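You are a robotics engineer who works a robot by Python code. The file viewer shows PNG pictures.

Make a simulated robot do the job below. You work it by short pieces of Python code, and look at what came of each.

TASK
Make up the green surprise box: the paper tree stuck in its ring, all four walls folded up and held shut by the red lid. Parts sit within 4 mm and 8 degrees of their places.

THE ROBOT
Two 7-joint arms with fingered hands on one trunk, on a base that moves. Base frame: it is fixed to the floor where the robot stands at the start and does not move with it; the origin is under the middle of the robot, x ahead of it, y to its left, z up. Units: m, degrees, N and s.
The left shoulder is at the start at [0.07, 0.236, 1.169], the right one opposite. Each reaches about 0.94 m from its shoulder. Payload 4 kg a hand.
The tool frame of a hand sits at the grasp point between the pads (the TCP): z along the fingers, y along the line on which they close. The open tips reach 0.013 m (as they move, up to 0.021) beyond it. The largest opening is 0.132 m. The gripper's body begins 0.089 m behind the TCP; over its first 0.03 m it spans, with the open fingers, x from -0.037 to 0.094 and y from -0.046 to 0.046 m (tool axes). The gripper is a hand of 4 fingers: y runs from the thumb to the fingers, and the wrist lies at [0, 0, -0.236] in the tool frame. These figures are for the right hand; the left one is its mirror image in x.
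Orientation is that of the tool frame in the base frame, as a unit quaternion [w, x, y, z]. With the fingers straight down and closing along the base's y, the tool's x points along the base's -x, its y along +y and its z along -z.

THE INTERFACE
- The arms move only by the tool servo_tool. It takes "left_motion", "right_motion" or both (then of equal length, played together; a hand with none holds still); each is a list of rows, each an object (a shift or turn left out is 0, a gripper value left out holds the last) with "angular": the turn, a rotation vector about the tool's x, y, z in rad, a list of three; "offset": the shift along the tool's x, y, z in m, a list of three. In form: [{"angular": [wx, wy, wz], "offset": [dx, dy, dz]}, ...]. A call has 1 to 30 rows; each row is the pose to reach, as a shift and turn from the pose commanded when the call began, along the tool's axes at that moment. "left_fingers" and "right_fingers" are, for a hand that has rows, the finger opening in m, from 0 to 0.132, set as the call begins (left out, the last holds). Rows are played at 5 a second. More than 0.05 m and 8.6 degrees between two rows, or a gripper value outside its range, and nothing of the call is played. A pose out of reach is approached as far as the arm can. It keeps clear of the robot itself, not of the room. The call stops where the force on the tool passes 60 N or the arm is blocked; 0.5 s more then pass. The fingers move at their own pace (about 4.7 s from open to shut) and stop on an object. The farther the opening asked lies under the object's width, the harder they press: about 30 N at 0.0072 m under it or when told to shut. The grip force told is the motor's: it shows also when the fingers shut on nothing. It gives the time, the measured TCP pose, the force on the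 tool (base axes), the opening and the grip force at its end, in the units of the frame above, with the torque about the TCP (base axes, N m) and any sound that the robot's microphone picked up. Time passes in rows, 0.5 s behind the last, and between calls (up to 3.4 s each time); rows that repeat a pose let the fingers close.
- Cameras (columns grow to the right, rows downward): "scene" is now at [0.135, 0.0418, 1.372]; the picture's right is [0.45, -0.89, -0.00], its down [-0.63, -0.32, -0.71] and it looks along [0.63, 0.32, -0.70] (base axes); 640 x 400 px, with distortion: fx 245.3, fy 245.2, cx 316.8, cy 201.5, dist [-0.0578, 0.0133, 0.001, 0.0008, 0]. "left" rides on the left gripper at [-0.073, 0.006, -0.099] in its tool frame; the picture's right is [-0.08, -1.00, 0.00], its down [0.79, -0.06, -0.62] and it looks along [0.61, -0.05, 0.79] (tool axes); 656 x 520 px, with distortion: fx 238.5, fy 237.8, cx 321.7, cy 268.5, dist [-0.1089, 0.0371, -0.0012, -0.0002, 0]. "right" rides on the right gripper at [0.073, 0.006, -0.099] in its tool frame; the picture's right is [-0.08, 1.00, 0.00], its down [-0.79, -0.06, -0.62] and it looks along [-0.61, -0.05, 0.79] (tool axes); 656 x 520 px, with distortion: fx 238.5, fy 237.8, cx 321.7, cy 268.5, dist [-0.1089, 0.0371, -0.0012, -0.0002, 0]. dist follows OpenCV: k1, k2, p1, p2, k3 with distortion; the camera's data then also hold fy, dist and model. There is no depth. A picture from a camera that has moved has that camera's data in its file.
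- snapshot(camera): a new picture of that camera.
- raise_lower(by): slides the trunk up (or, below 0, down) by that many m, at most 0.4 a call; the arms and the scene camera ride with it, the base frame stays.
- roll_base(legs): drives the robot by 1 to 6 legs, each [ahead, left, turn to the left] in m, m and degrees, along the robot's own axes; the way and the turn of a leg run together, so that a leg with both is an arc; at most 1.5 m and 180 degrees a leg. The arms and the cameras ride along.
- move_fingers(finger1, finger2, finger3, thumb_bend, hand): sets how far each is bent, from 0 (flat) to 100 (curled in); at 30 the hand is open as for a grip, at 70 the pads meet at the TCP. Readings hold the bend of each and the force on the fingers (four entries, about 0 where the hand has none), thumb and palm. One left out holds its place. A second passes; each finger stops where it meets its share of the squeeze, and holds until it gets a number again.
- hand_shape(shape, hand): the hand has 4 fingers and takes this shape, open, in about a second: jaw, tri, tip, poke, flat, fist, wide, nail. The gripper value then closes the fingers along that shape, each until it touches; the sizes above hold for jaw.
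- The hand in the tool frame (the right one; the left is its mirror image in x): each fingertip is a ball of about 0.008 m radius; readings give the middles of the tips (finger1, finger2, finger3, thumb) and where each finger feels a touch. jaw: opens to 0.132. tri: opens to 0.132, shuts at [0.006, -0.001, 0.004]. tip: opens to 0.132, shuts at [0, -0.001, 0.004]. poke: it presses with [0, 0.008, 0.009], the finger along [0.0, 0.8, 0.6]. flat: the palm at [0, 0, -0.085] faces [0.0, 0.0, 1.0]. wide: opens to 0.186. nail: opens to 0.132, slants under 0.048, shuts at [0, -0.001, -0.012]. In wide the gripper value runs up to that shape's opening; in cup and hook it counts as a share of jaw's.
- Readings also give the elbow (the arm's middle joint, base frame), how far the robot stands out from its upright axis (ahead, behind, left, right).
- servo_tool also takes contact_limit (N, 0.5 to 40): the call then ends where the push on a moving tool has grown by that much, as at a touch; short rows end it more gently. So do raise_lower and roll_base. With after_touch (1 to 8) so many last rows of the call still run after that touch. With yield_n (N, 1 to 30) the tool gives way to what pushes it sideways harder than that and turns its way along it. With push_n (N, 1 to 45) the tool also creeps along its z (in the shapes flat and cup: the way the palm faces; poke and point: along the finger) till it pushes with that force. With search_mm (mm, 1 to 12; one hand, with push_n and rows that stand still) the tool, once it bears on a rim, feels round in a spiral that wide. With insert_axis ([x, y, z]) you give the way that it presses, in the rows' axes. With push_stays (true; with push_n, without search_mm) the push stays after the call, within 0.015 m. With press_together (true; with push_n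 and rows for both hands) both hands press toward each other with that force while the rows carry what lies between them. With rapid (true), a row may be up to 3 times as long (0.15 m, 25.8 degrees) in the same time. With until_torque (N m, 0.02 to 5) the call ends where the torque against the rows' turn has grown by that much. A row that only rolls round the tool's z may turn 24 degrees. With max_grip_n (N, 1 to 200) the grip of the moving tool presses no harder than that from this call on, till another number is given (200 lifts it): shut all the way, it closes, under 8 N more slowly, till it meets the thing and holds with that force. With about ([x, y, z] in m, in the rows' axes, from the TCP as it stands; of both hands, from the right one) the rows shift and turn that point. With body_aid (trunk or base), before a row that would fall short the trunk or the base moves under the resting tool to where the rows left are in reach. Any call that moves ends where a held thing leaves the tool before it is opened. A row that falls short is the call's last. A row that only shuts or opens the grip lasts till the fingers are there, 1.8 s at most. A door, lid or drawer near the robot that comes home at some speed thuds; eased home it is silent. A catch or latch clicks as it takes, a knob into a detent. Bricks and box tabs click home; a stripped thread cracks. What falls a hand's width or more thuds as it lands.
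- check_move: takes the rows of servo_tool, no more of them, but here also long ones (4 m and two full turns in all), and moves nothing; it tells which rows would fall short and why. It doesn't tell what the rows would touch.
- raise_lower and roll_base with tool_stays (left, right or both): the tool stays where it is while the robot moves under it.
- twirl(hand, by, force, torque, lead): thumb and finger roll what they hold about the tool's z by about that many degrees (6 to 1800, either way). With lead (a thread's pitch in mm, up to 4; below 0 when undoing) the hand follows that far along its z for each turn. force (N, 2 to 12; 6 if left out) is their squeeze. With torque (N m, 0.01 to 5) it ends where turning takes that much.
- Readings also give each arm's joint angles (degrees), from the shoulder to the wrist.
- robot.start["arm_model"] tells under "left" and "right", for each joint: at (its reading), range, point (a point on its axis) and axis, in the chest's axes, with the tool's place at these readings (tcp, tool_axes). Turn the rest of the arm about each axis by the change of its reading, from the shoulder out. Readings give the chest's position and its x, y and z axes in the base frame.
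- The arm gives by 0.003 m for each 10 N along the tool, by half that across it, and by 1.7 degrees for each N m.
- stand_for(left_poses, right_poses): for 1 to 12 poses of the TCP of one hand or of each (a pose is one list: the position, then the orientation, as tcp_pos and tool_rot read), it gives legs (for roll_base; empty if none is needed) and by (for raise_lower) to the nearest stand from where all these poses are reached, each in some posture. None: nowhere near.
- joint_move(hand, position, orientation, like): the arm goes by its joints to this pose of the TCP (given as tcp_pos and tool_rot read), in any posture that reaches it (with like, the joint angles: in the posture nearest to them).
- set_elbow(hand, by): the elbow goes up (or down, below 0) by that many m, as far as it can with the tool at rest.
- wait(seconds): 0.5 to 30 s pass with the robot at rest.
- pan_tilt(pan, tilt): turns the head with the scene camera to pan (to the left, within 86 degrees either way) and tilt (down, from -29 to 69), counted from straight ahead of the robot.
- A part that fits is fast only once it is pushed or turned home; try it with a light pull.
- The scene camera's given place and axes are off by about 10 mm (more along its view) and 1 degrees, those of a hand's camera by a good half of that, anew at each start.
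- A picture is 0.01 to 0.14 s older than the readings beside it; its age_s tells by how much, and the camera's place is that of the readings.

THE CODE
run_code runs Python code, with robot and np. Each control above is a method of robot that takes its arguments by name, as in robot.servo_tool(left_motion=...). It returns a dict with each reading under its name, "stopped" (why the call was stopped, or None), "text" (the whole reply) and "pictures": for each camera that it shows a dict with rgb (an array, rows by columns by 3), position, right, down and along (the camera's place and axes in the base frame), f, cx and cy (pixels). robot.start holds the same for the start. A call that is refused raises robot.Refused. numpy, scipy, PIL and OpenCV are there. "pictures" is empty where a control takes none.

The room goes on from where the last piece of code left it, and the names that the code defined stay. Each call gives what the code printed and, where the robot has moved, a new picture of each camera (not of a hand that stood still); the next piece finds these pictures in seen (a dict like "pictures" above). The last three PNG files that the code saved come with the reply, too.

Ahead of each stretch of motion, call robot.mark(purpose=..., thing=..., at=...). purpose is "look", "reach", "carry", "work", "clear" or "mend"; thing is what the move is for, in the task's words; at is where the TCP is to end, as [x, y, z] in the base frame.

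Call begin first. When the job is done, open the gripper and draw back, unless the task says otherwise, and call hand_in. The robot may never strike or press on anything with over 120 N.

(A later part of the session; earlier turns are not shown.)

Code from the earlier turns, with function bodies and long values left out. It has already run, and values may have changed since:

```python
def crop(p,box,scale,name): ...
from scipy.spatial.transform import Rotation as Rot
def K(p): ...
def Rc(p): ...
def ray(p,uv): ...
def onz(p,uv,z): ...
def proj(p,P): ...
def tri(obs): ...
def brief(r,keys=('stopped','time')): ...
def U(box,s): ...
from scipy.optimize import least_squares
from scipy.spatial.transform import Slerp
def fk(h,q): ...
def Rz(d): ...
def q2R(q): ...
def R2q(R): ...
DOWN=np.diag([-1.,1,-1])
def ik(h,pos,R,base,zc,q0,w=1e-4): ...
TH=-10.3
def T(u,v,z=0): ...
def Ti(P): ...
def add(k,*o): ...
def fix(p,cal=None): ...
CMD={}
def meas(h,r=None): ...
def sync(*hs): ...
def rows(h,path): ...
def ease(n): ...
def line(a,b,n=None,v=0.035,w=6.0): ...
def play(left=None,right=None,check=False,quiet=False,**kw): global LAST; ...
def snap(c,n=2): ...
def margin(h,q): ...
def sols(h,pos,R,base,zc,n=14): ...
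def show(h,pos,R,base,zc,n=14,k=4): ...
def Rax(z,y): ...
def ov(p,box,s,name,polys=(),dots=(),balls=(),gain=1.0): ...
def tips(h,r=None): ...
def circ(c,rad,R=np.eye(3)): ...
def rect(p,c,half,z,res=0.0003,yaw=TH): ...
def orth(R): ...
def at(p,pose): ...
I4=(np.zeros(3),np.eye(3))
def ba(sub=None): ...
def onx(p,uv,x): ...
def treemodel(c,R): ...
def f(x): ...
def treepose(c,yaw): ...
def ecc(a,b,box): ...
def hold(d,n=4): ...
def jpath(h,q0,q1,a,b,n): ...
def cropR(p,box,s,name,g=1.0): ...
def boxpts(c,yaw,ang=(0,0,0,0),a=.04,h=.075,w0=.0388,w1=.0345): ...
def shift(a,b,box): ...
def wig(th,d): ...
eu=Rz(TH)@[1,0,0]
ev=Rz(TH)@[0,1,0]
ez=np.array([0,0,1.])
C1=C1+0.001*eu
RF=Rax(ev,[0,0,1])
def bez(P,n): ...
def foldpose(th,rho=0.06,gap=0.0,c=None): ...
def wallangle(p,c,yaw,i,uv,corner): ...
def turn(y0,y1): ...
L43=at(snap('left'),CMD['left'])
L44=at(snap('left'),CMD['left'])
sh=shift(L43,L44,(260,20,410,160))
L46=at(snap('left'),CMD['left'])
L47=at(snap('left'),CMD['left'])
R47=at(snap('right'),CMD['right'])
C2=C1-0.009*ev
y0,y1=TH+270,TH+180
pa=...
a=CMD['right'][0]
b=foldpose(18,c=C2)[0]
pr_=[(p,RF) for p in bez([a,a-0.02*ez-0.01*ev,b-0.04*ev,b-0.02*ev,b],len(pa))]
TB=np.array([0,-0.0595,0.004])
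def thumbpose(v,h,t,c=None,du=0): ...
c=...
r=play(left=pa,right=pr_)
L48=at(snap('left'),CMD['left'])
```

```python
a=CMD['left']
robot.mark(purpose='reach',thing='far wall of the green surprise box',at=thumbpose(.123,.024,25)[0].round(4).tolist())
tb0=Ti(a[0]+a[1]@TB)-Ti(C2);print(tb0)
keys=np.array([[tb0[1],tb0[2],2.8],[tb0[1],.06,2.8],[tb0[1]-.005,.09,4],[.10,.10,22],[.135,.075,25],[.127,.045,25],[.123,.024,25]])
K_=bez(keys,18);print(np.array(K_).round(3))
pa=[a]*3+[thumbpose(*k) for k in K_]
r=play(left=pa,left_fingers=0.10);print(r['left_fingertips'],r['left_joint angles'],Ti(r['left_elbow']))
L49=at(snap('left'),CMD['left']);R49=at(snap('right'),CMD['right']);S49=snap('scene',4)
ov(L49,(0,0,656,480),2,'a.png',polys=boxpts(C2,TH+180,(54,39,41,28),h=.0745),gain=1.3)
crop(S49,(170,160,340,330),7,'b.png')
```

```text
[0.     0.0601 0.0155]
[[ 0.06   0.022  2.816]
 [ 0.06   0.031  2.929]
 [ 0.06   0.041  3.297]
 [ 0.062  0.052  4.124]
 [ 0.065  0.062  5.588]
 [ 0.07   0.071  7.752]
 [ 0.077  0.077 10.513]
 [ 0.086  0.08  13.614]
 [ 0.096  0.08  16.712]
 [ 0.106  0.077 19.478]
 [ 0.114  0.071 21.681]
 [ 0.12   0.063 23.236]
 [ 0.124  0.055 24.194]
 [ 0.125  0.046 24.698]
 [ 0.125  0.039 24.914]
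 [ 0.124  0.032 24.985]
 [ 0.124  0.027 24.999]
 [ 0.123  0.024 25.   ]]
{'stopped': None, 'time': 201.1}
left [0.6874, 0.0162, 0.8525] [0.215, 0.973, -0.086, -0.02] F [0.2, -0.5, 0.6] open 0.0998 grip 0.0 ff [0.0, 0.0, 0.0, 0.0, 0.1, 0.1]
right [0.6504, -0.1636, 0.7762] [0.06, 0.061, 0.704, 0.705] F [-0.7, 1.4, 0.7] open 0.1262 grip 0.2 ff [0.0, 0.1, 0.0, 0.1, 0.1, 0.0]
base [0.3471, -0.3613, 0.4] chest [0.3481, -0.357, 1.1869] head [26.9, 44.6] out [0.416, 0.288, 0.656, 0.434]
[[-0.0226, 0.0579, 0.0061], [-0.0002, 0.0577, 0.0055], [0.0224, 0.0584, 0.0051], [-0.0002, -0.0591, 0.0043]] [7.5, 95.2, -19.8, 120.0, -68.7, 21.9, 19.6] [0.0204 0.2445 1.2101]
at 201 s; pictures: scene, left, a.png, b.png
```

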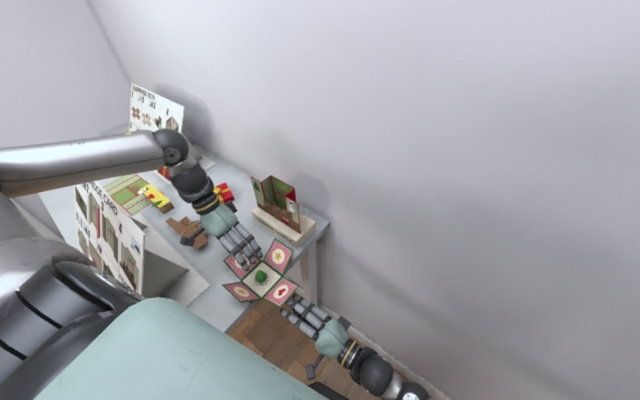

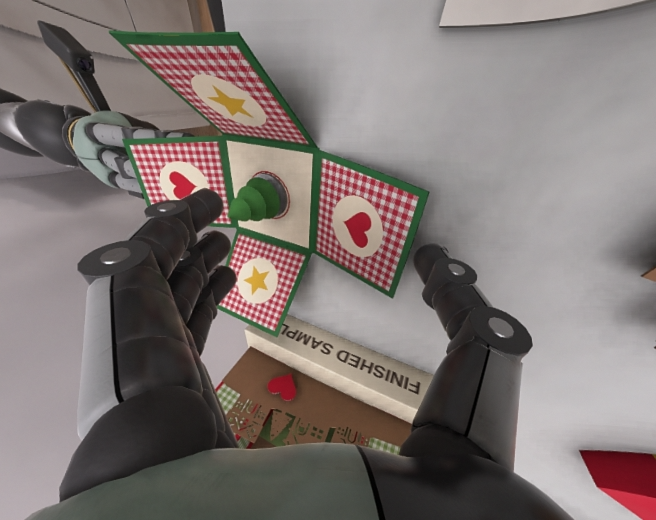

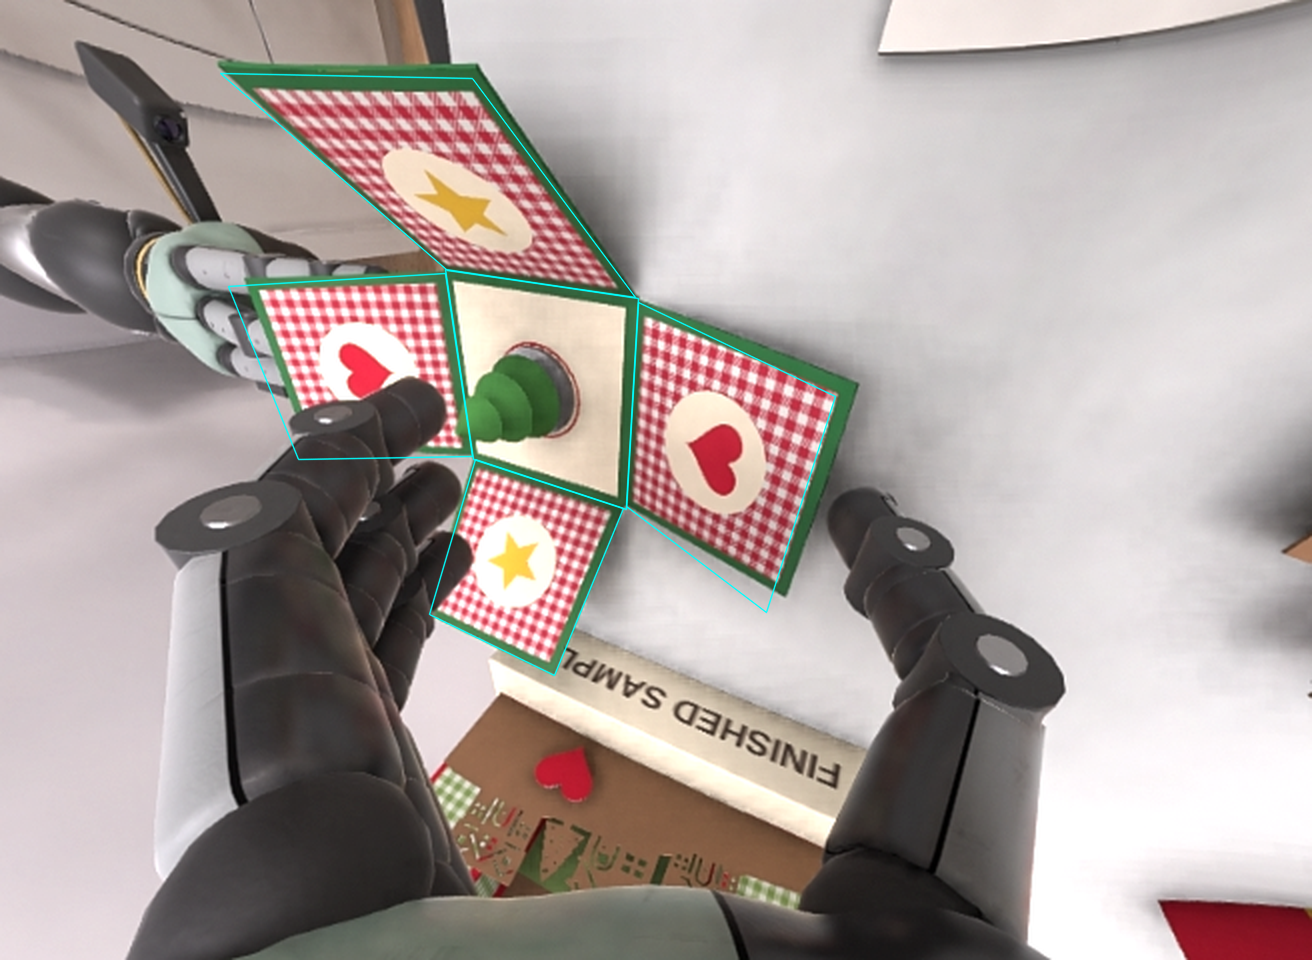

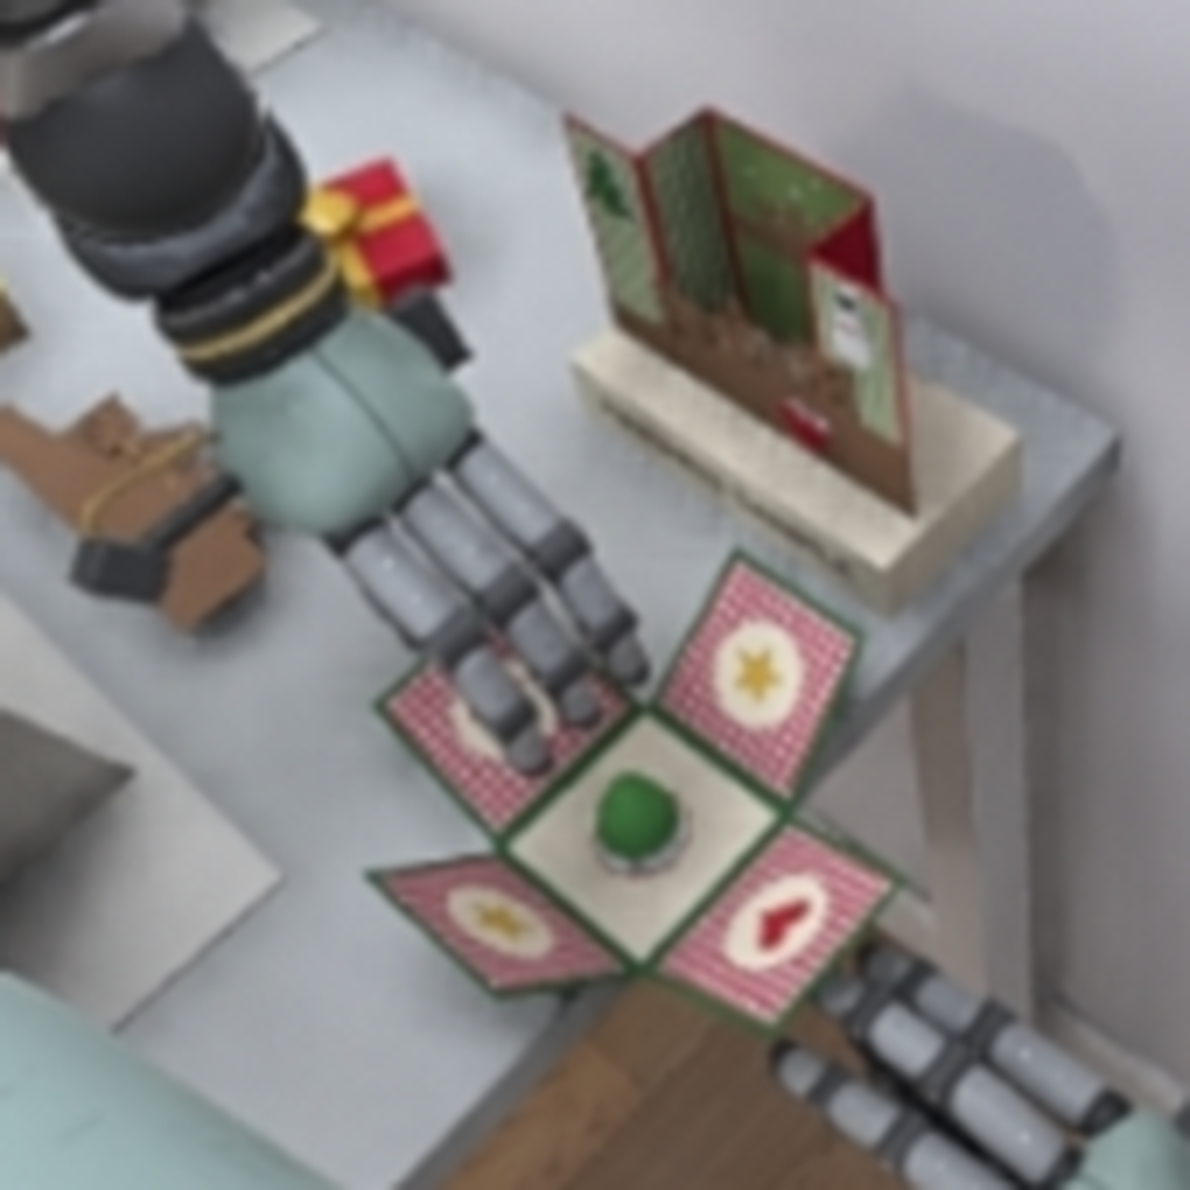

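```python
u2=U((0,0),2)
def bx(c,yaw,ang,h,w1,a=.04,tilt=(0,0)):
    P=boxpts([0,0,0],yaw,ang,a=a,h=h,w1=w1);Rr=Rot.from_rotvec([tilt[0],tilt[1],0]).as_matrix()
    P[0]=[p*.036/a for p in P[0]]
    return np.array(P)@Rr.T+np.array(c)
o48={(1,2):(1076,12),(2,2):(116,392),(3,1):(519,780),(3,2):(722,796),(4,1):(1162,455),(4,2):(987,666),(0,0):(513,337),(0,1):(799,361)}
o49={(1,1):(218,64),(1,2):(478,64),(2,2):(246,280),(3,2):(555,673),(4,1):(859,383),(4,2):(786,597),(0,0):(454,280),(0,1):(626,307),(0,2):(618,497),(3,1):(429,614)}
def fitbox(p,o,x0,h=.0745,w1=.0345,u=u2,free=False):
    def f(x):
        P=bx(x[:3],x[3],x[4:8],x[8] if free else h,x[9] if free else w1)
        return np.r_[np.concatenate([proj(fix(p),P[k])-u(*v) for k,v in o.items()]),(x[4:8]-x0[4:8])*.002]
    s=least_squares(f,np.r_[x0,h,w1],x_scale=[.001]*3+[1]*5+[.001]*2);x=s.x
    print('dc',((x[:3]-C2)@Rz(TH)*1000).round(1),'yaw',round(x[3]-TH,1),'ang',x[4:8].round(1),x[8:],'res',np.abs(s.fun).max().round(1));return x
x0=np.r_[C2,TH+180,54,39,41,28]
for fr in (False,True):
    fitbox(L48,o48,x0,free=fr);fitbox(L49,o49,x0,free=fr)
im=np.dstack([seen['right']['rgb'][...,1],R49['rgb'][...,1],R49['rgb'][...,1]]) if 'right' in seen else R49['rgb']
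crop(im,(300,0,560,300),3,'a.png')
```

```text
dc [ 2.9 -1.2  5.9] yaw 180.6 ang [51.6 27.1 15.6 20.7] [0.0745 0.0345] res 94.6
dc [ 1.8 -3.8 -0.4] yaw 179.3 ang [50.  28.  26.  13.1] [0.0745 0.0345] res 68.7
dc [ 0.4 -1.4  4.8] yaw 177.4 ang [66.5  8.9 14.5  5.7] [0.0956 0.0148] res 76.2
dc [-2.1 -0.7 -1. ] yaw 178.4 ang [54.4 30.  29.6 17.8] [0.0753 0.0265] res 59.9
at 201 s; pictures: a.png
```

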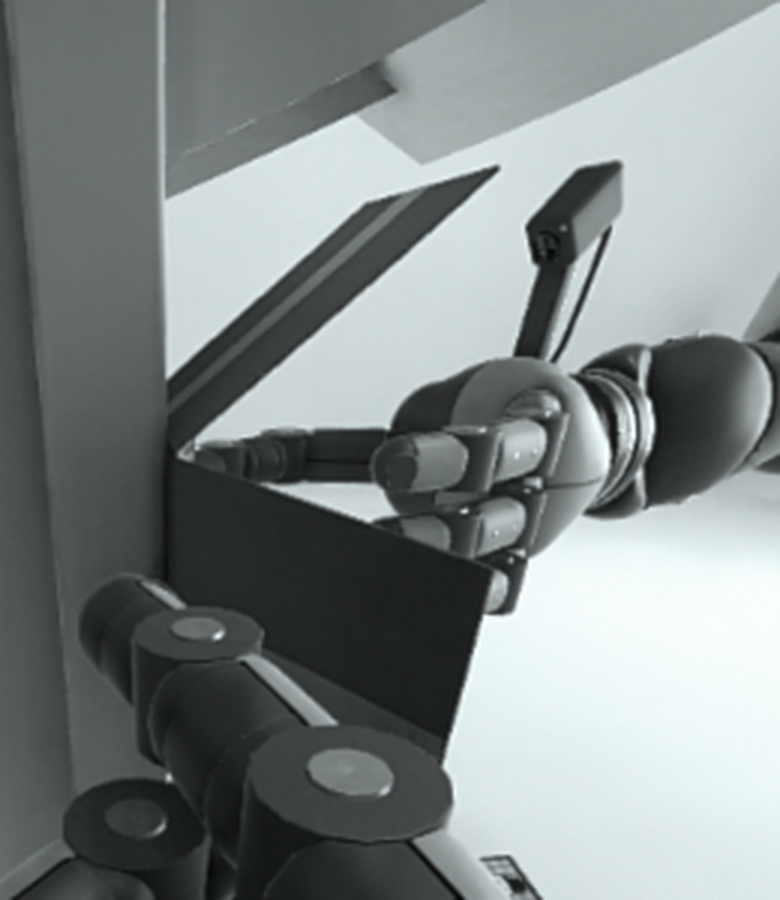

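```python
def assign(p,lst,x0,u=u2):
    P=bx(x0[:3],x0[3],x0[4:8],.0745,.0345);o={}
    for i,v in lst: o[(i,int(np.linalg.norm(proj(fix(p),P[i])-u(*v),axis=1).argmin()))]=v
    return o
o48=assign(L48,[(k[0],v) for k,v in o48.items()],x0);o49=assign(L49,[(k[0],v) for k,v in o49.items()],x0)
for fr in (False,True):
    fitbox(L48,o48,x0,free=fr);fitbox(L49,o49,x0,free=fr)
Lt=fix(at(L49,I4))
print('f1',onx(Lt,(115.5,256),-.0325),onx(Lt,(162.5,208),-.0315),'th',onx(Lt,(502,328),-.0115),onx(Lt,(456,270),-.0105))
```

```text
dc [-0.1 -0.2  0.6] yaw 179.9 ang [53.3 38.5 41.7 26.4] [0.0745 0.0345] res 1.8
dc [-0.7  0.4 -0.1] yaw 180.2 ang [53.1 29.9 41.4 20.6] [0.0745 0.0345] res 1.8
dc [ 0.  -0.3  0.9] yaw 180.1 ang [52.7 39.1 41.5 26.7] [0.0739 0.0351] res 0.7
dc [-0.7  0.5  0.6] yaw 180.2 ang [52.7 29.7 41.2 19.9] [0.0739 0.0349] res 0.9
f1 [-0.0325  0.0575 -0.051 ] [-0.0315  0.0627 -0.0184] th [-0.0115 -0.0602 -0.0514] [-0.0105 -0.0587 -0.0182]
at 201 s; pictures: none, as the robot has not moved
```

```python
F2=np.array([0,0.0335,0.0155])
def farball(th):
    t=np.radians(th);w=np.array([np.cos(t),np.sin(t)])
    if th>=65: return np.array([.0405,0])+.062*w+.0102*np.array([w[1],-w[0]])
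    s=.008+.004*(th-20)/45;a=np.radians(25)
    return np.array([.0405,0])+.074*w+.0102*np.array([np.cos(a),-np.sin(a)])-s*np.array([np.sin(a),np.cos(a)])
robot.mark(purpose='work',thing='near and far walls of the green surprise box',at=thumbpose(*farball(83),25)[0].round(4).tolist())
pl=[thumbpose(.122,.019,25),thumbpose(.119,.015,25)]+[thumbpose(*farball(20+63*s),25) for s in np.r_[0,ease(15)]]
pr_=[foldpose(21,c=C2),foldpose(25,c=C2)]+[foldpose(29+58*s,rho=.06-.004*s,c=C2) for s in np.r_[0,ease(15)]]
print(farball(20),farball(83))
c=play(left=pl,right=pr_,check=True)
assert 'short' not in c['text']
r=play(left=pl,right=pr_);print(r.get('left_touch'),r.get('right_touch'),Ti(r['left_elbow']))
L50=at(snap('left'),CMD['left']);R50=at(snap('right'),CMD['right']);S50=snap('scene',4)
ov(L50,(0,0,656,480),2,'a.png',polys=boxpts(C2,TH+180,(53,87,41,83),h=.074),gain=1.3)
cropR(R50,(230,60,560,400),3,'b.png',.8)
```

```text
[0.1159 0.0137] [0.0582 0.0603]
check: every row is in reach
left fingertips at the last pose, as now bent (base frame): [[0.644, -0.097, 0.908], [0.666, -0.101, 0.908], [0.689, -0.105, 0.909], [0.685, 0.004, 0.861]]
right fingertips at the last pose, as now bent (base frame): [[0.639, -0.099, 0.83], [0.662, -0.102, 0.853], [0.684, -0.107, 0.83], [0.658, -0.122, 0.845]]
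{'stopped': None, 'time': 205.0}
left [0.6759, -0.0472, 0.8888] [0.215, 0.973, -0.086, -0.02] F [-0.2, 0.7, -0.6] open 0.0998 grip 0.0 ff [0.0, 0.0, 0.1, 0.0, 0.1, 0.0]
right [0.6596, -0.1169, 0.8222] [0.06, 0.061, 0.704, 0.705] F [0.0, 0.2, 0.0] open 0.1262 grip 0.0 ff [0.1, 0.0, 0.1, 0.0, 0.0, 0.0]
base [0.3471, -0.3613, 0.4] chest [0.3482, -0.3569, 1.1869] head [26.9, 44.6] out [0.406, 0.288, 0.657, 0.397]
None None [0.0281 0.2469 1.1789]
at 205 s; pictures: scene, right, left, a.png, b.png
```

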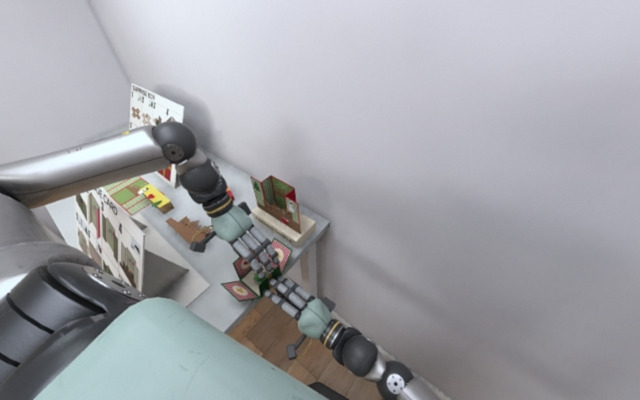

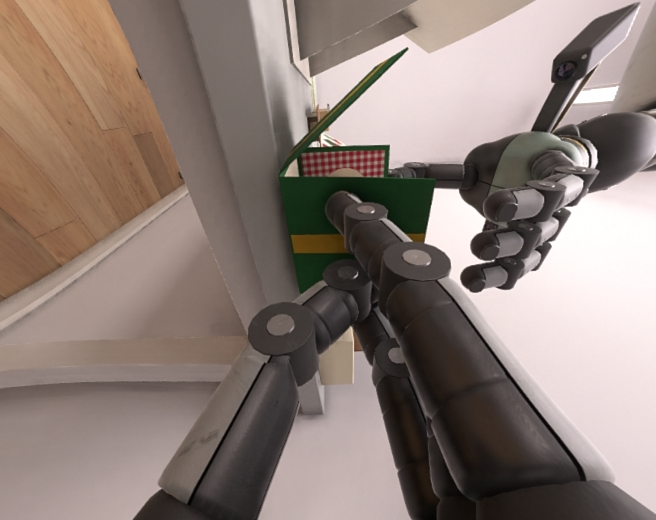

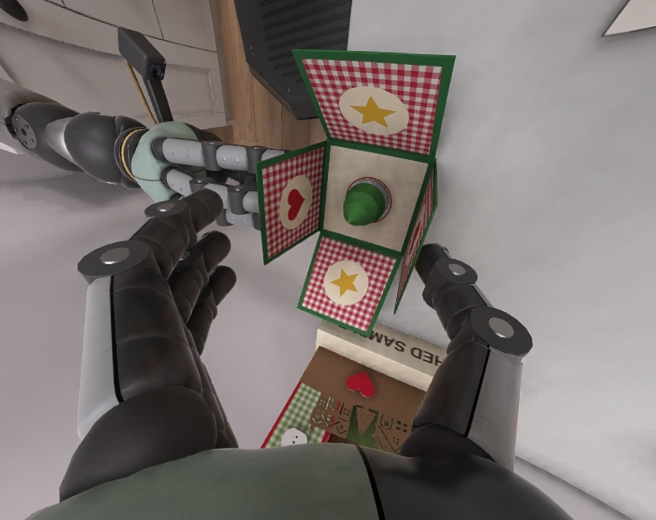

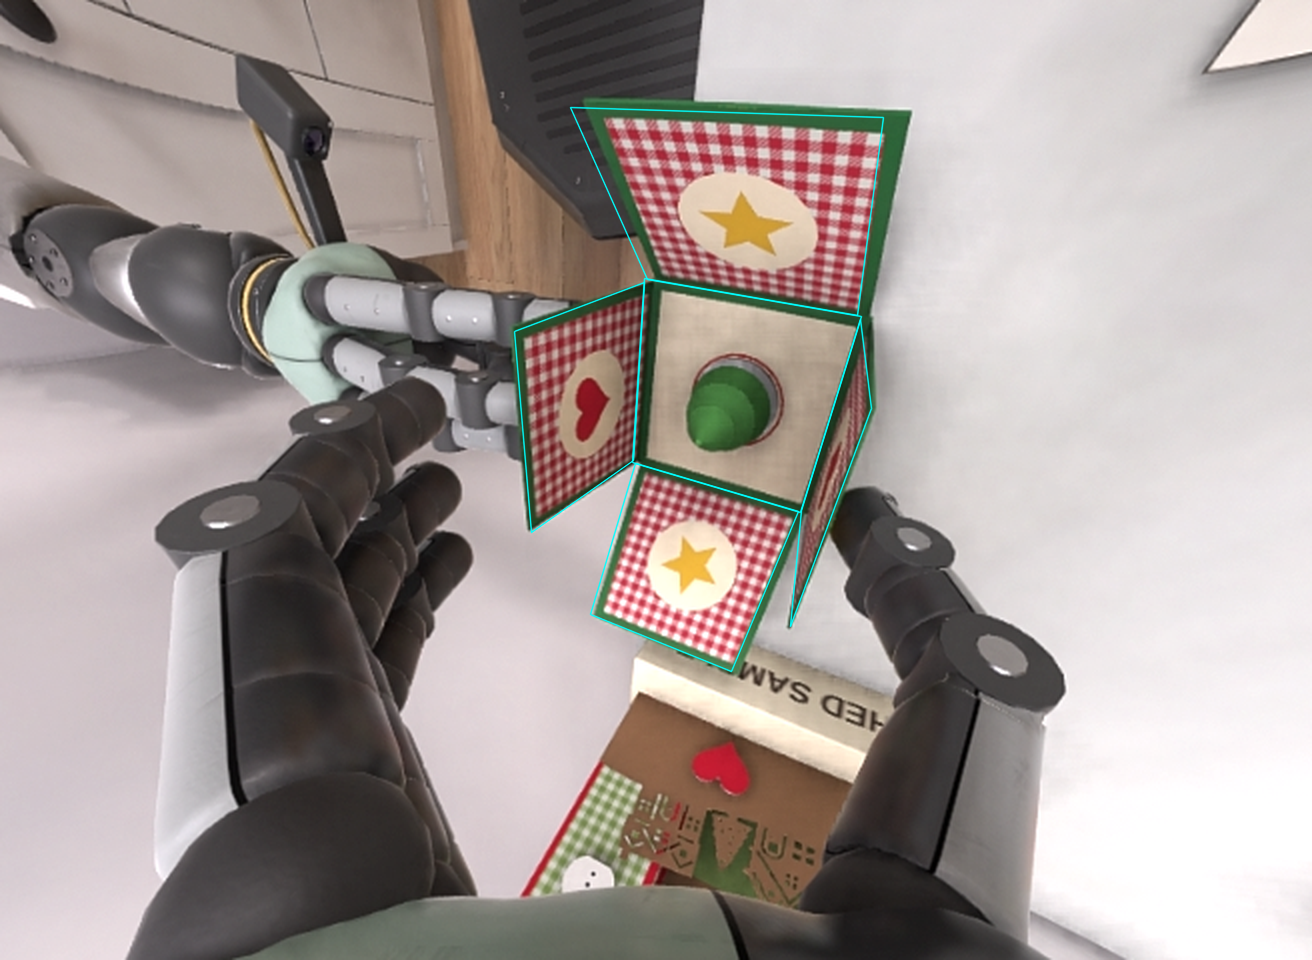

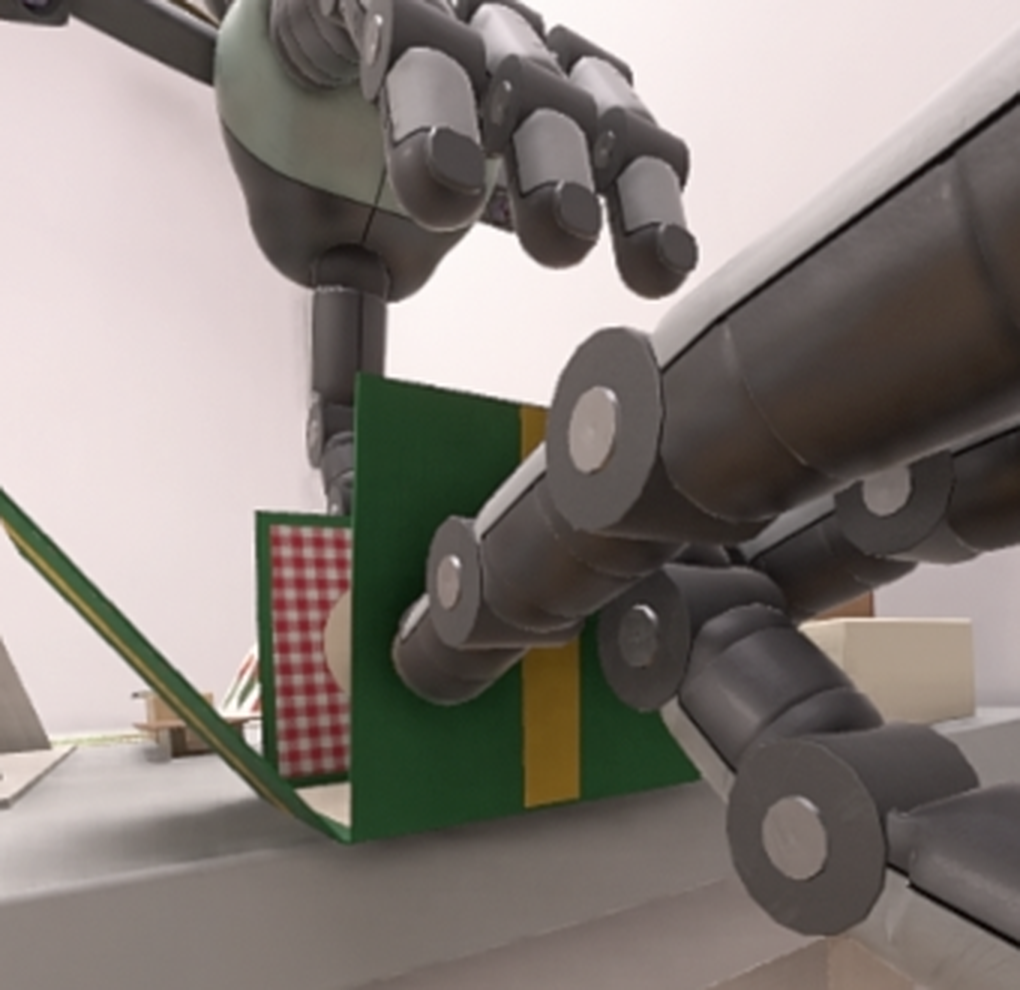

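```python
robot.mark(purpose='work',thing='near and far walls of the green surprise box',at=thumbpose(.0585,.0645,0)[0].round(4).tolist())
n=10;e=ease(n);e2=np.r_[ease(6),[1]*4]
pl=[thumbpose(.0582+.0003*s,.0603+.0042*s,25*(1-s)) for s in e]
pr_=[foldpose(87+.5*s,rho=.056-.019*s,c=C2) for s in e2]
c=play(left=pl,right=pr_,check=True)
assert 'short' not in c['text']
r=play(left=pl,right=pr_);print(r.get('left_touch'),r.get('right_touch'),Ti(r['left_elbow']))
L51=at(snap('left'),CMD['left']);R51=at(snap('right'),CMD['right'])
ov(L51,(0,0,656,480),2,'a.png',polys=boxpts(C2,TH+180,(53,87,41,83),h=.074),gain=1.3)
cropR(R51,(230,60,560,400),3,'b.png',.8)
```

```text
check: every row is in reach
left fingertips at the last pose, as now bent (base frame): [[0.642, -0.107, 0.863], [0.664, -0.111, 0.863], [0.687, -0.115, 0.864], [0.685, 0.005, 0.865]]
right fingertips at the last pose, as now bent (base frame): [[0.639, -0.098, 0.811], [0.662, -0.102, 0.835], [0.684, -0.106, 0.811], [0.659, -0.121, 0.827]]
{'stopped': None, 'time': 207.4}
left [0.6744, -0.0536, 0.8682] [0.0, 0.996, -0.088, 0.0] F [1.0, -0.1, 0.3] open 0.0998 grip 0.1 ff [0.0, 0.0, 0.1, 0.0, 0.1, 0.0]
right [0.6592, -0.1155, 0.8023] [0.06, 0.061, 0.704, 0.705] F [0.6, 0.0, 0.5] open 0.1262 grip 0.1 ff [0.0, 0.0, 0.0, 0.1, 0.0, 0.0]
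base [0.3471, -0.3613, 0.4] chest [0.3494, -0.3584, 1.19] head [26.9, 44.6] out [0.383, 0.288, 0.625, 0.393]
None None [0.1326 0.2392 1.2109]
at 208 s; pictures: scene, right, left, a.png, b.png
```

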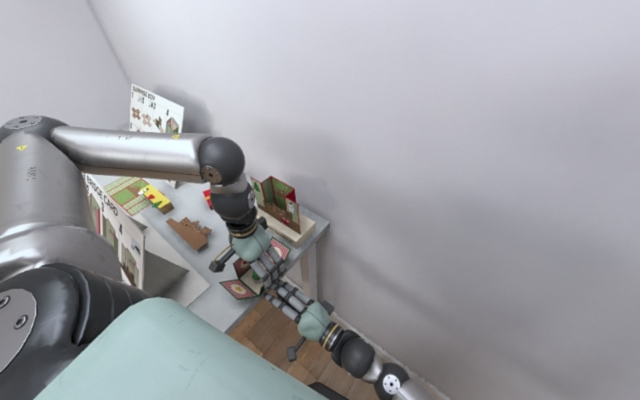

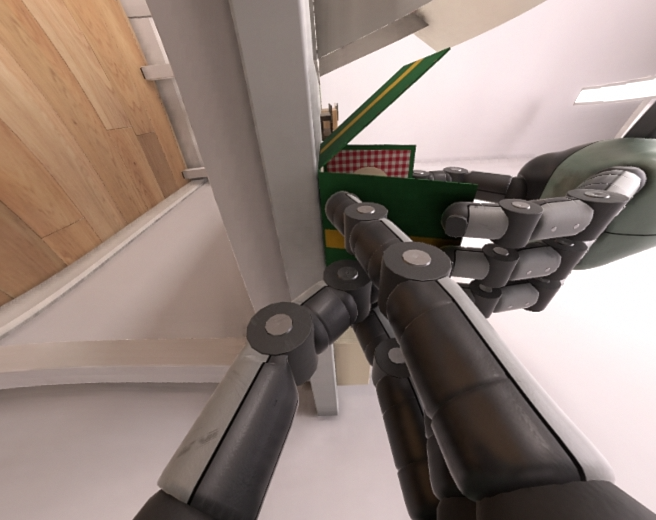

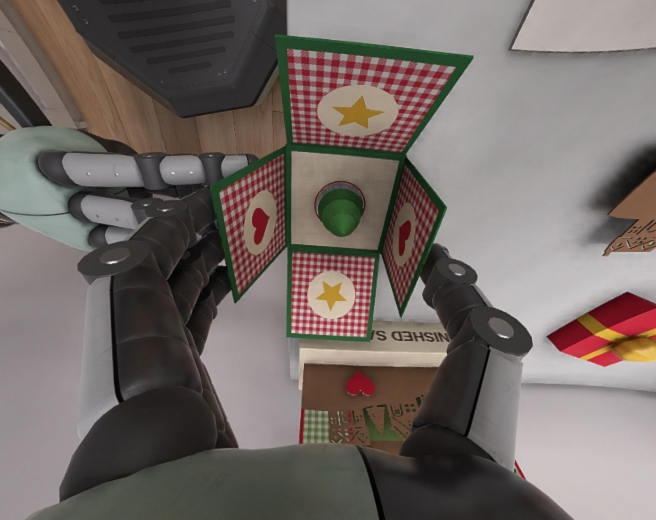

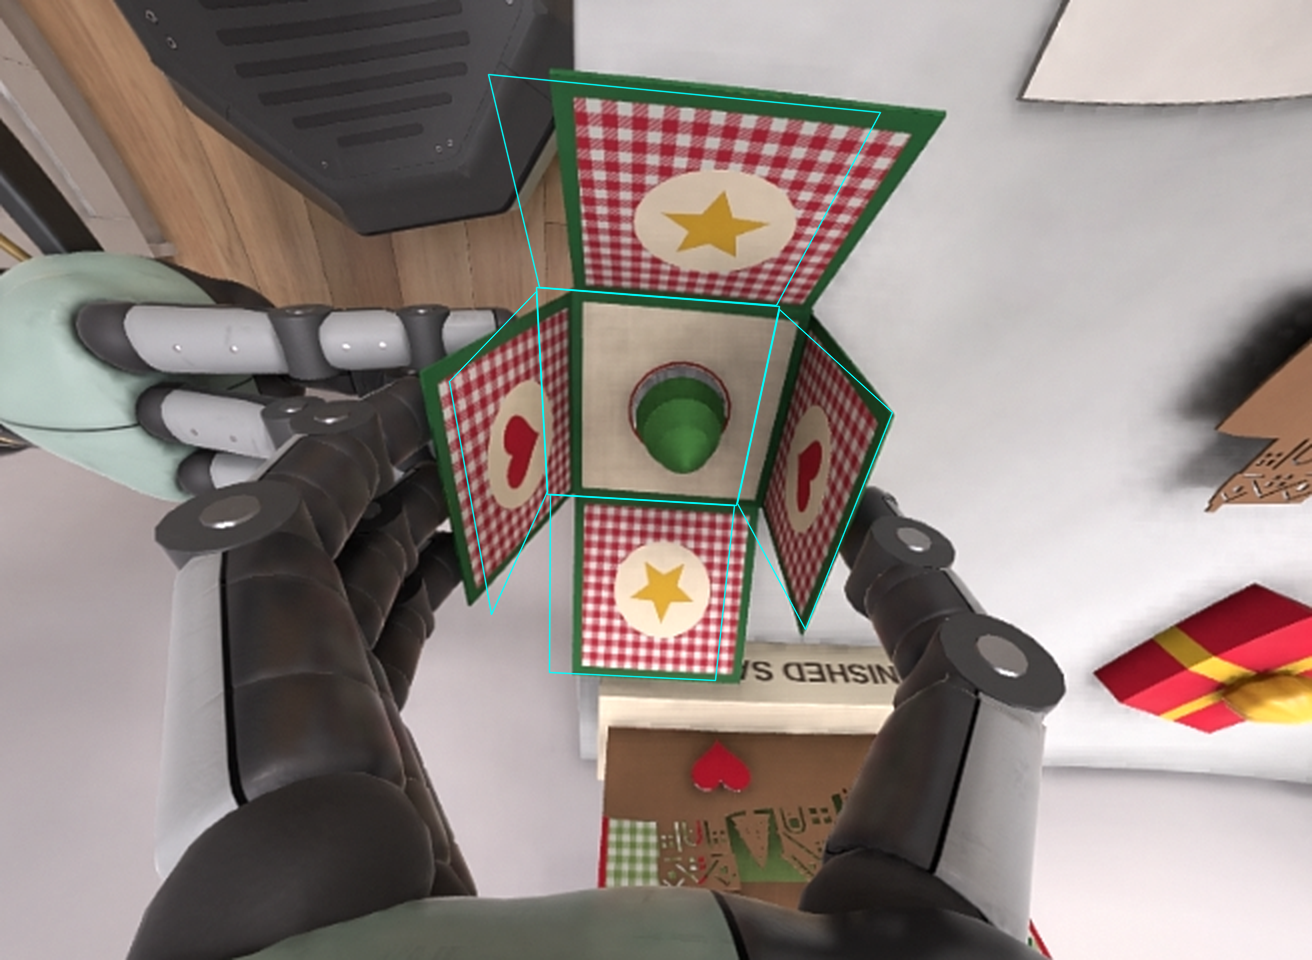

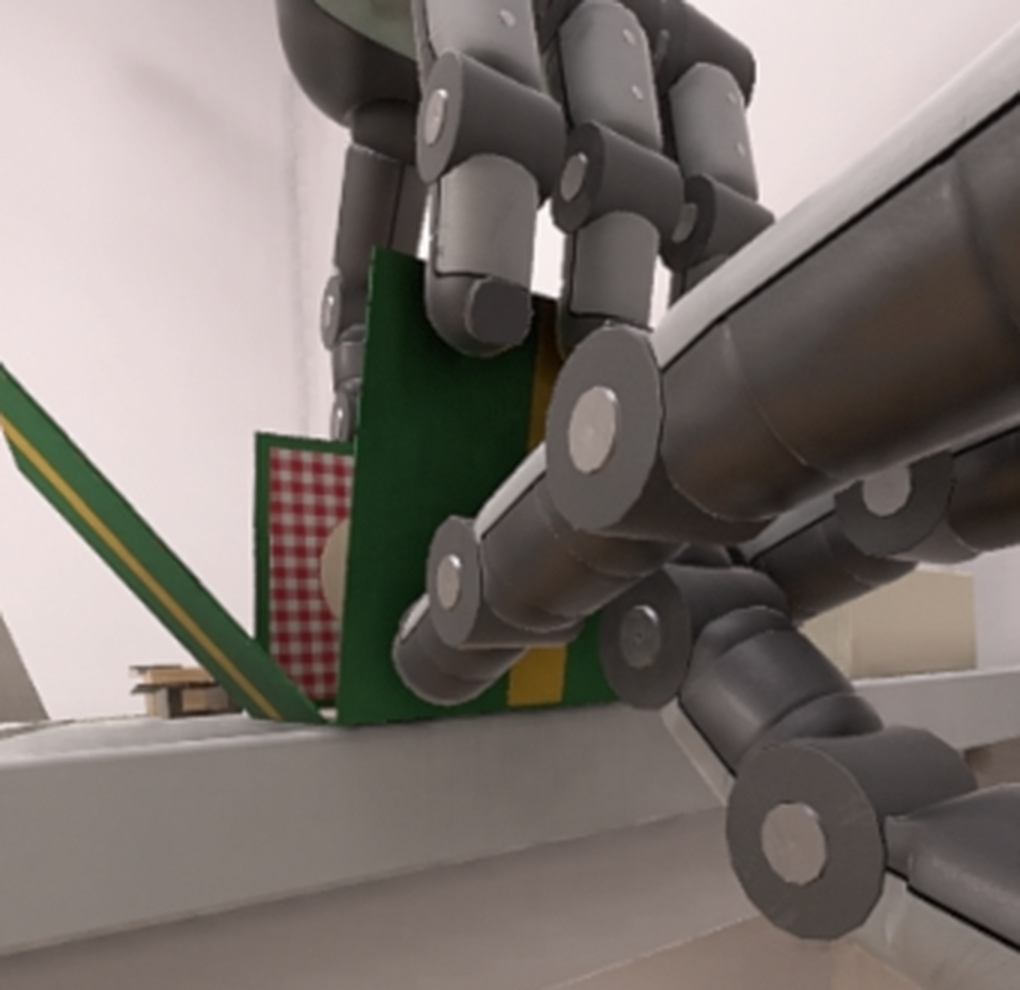

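```python
RL180=Rz(TH+180)@DOWN
def side(v,h,p,du=0,c=None):
    t=np.radians(p);R=Rax(np.cos(t)*ev-np.sin(t)*ez,-eu)
    return (C2 if c is None else c)+v*ev+h*ez+du*eu-R@[0,0,.0045],R
a=CMD['right'];b=side(-0.115,-0.005,10)
n=18;e=ease(n)
P_=bez([a[0],a[0]-0.06*ev,a[0]-0.09*ev-0.01*ez,b[0]],n)
sl=Slerp([0,1],Rot.from_matrix([a[1],b[1]]));er=np.r_[[0]*3,ease(n-3)]
pr_=[(p,sl(min(1,s)).as_matrix()) for p,s in zip(P_,er)]
lg=(C2+0.001*eu+0.0645*ez,RL180)
pl=[CMD['left']]*4+line(CMD['left'],lg,n=10)+[lg]*4
robot.mark(purpose='work',thing='near and far walls of the green surprise box',at=lg[0].round(4).tolist())
c=play(left=pl,right=pr_,check=True)
assert 'short' not in c['text']
r=play(left=pl,right=pr_,left_fingers=0.032);print(r['left_fingertips'],r['right_joint angles'])
robot.mark(purpose='reach',thing='side walls of the green surprise box',at=side(-0.01,0.034,10)[0].round(4).tolist())
LAST=robot.hand_shape(shape='jaw',hand='right');print(LAST['right_fingertips'],LAST['stopped'])
L52=at(snap('left'),CMD['left']);R52=at(snap('right'),CMD['right'])
ov(L52,(0,0,656,480),2,'a.png',polys=boxpts(C2,TH+180,(53,111,41,111),h=.074,w1=.035),gain=1.3)
ov(R52,(0,0,656,480),2,'b.png',polys=boxpts(C2,TH+180,(53,111,41,111),h=.074,w1=.035),gain=1.1)
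```

```text
check: every row is in reach
left fingertips at the last pose, as now bent (base frame): [[0.643, -0.106, 0.859], [0.666, -0.11, 0.859], [0.688, -0.114, 0.86], [0.686, 0.006, 0.861]]
right fingertips at the last pose, as now bent (base frame): [[0.643, -0.158, 0.77], [0.619, -0.149, 0.792], [0.644, -0.15, 0.815], [0.624, -0.171, 0.796]]
{'stopped': None, 'time': 211.6}
left [0.676, -0.0528, 0.8659] [0.001, 0.996, -0.088, 0.0] F [-0.7, -0.7, 0.7] open 0.0323 grip 3.4 ff [0.1, 0.0, 0.1, 0.0, 0.0, 0.1]
right [0.6503, -0.1692, 0.7938] [0.49, -0.496, 0.585, 0.415] F [-0.1, 0.0, 0.5] open 0.1262 grip 0.1 ff [0.0, 0.1, 0.0, 0.0, 0.0, 0.1]
base [0.3471, -0.3613, 0.4] chest [0.3497, -0.3579, 1.1871] head [26.9, 44.6] out [0.384, 0.288, 0.626, 0.454]
[[-0.0225, 0.0228, 0.005], [0.0007, 0.0234, 0.0051], [0.0238, 0.0227, 0.0055], [0.0007, -0.0247, 0.0024]] [23.8, 31.2, -84.8, 112.3, -0.1, -4.3, -63.3]
[[0.0231, 0.0712, 0.0053], [-0.0001, 0.0701, 0.009], [-0.0231, 0.069, 0.0074], [0.0, -0.0719, 0.0068]] None
at 212 s; pictures: scene, right, left, a.png, b.png
```

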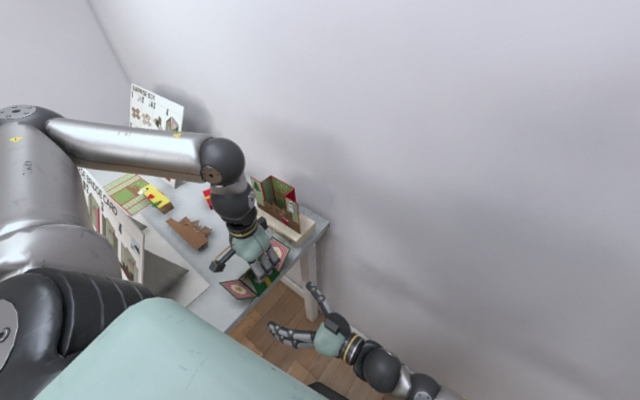

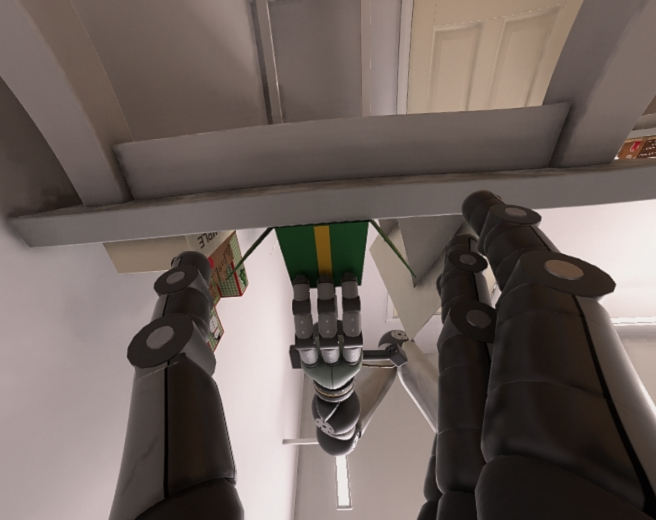

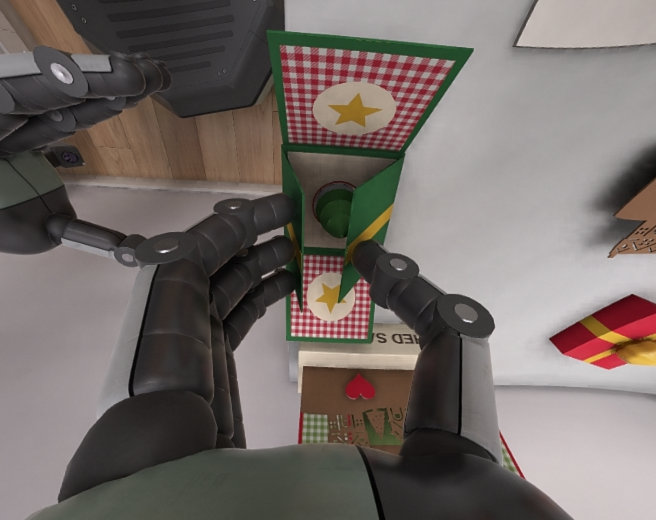

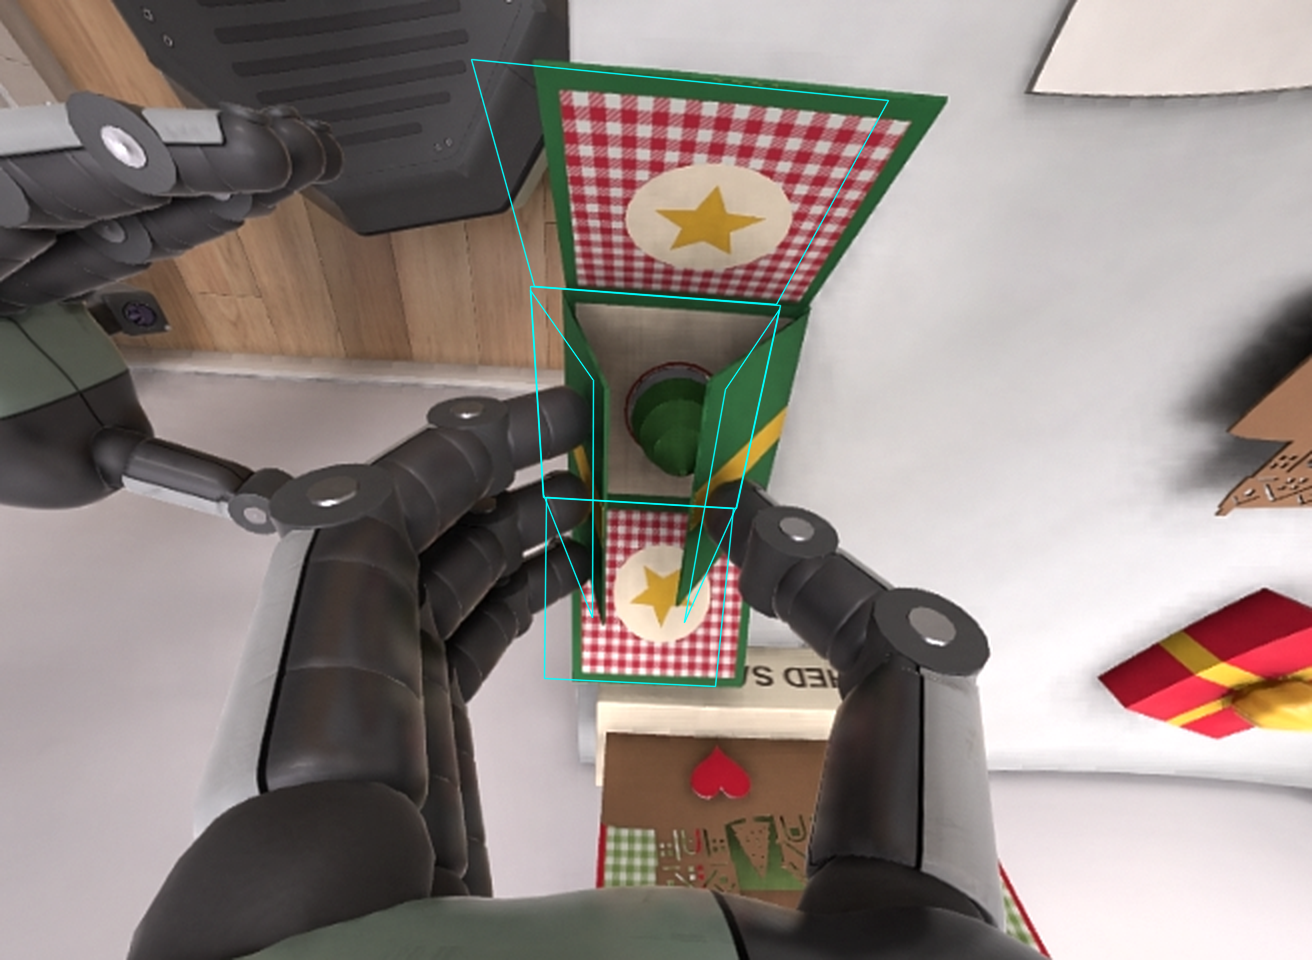

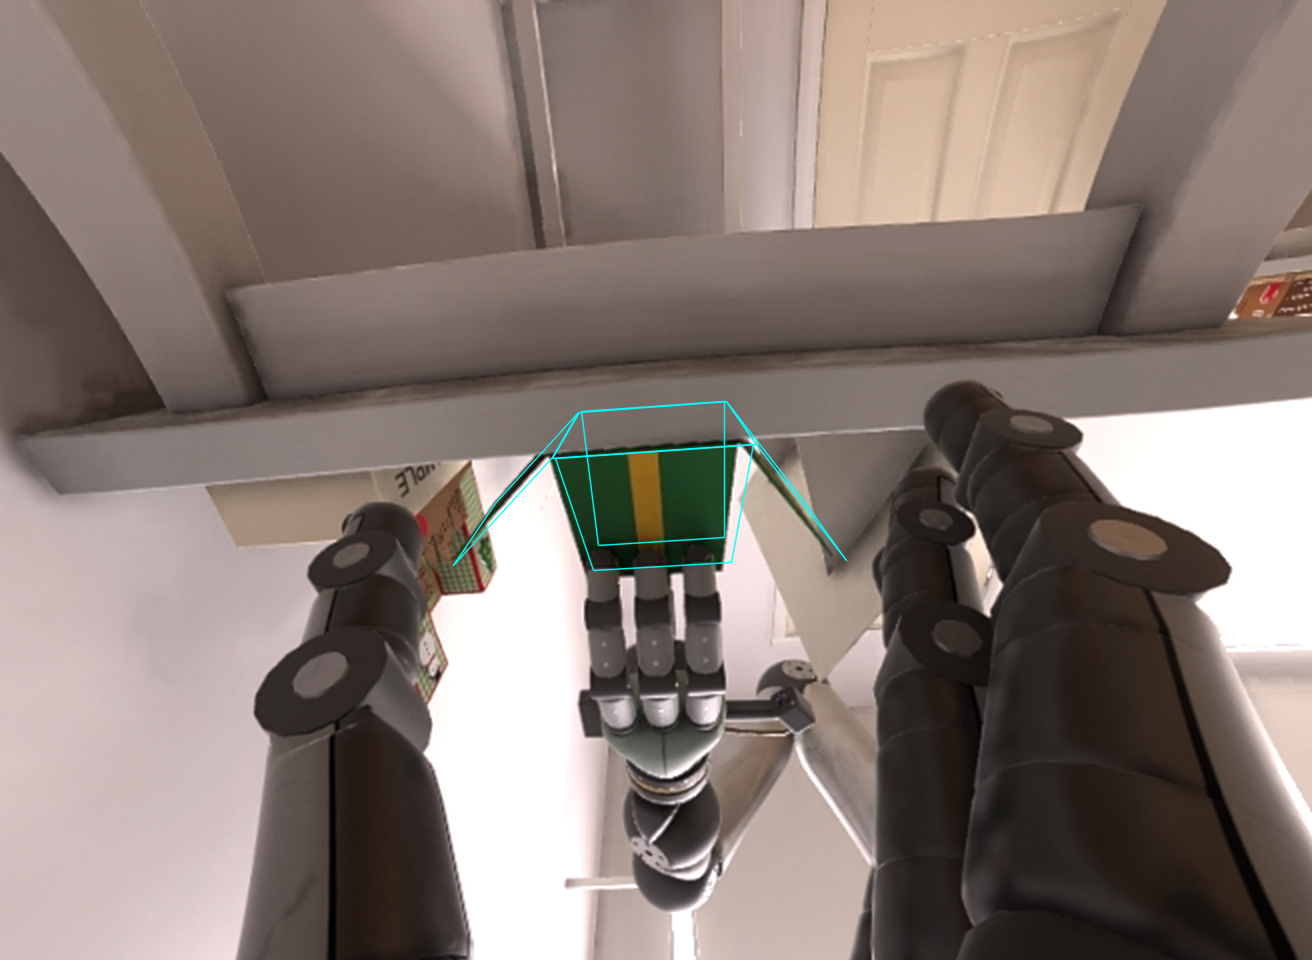

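```python
x0=np.r_[C2+0.01*ev,TH+180,53,104,41,120]
o52=assign(L52,[(1,(534,61)),(1,(948,97)),(3,(572,683)),(3,(743,686)),(0,(575,304)),(2,(606,386)),(2,(604,625)),(4,(709,378)),(4,(677,606))],x0)
xl=fitbox(L52,o52,x0,h=.074,w1=.035)
R52=at(snap('right',4),CMD['right'])
crop(R52,(220,200,440,320),6.5,'a.png')
LAST=robot.wait(seconds=0.5)
print(LAST['right_fingertips'],Ti(LAST['right_tcp_pos'])-Ti(CMD['right'][0]),Ti(LAST['left_tcp_pos'])-Ti(CMD['left'][0]))
ov(at(snap('left'),CMD['left']),(0,20,200,290),4,'b.png',balls=[(CMD['right'][0]+CMD['right'][1]@np.array(c),rr) for c,rr in zip(LAST['right_fingertips'],(.008,.008,.008,.0094))],gain=1.3)
```

```text
dc [ 0.1 10.9  0.2] yaw 180.5 ang [ 52.1 104.8  41.6 122.4] [0.074 0.035] res 1.0
[[0.0232, 0.0748, 0.0054], [-0.0005, 0.0707, 0.0078], [-0.0229, 0.0731, 0.0052], [-0.0005, -0.0772, 0.0043]] [-0.0036  0.0005 -0.0023] [-0.      0.0002  0.0012]
at 213 s; pictures: scene, a.png, b.png
```

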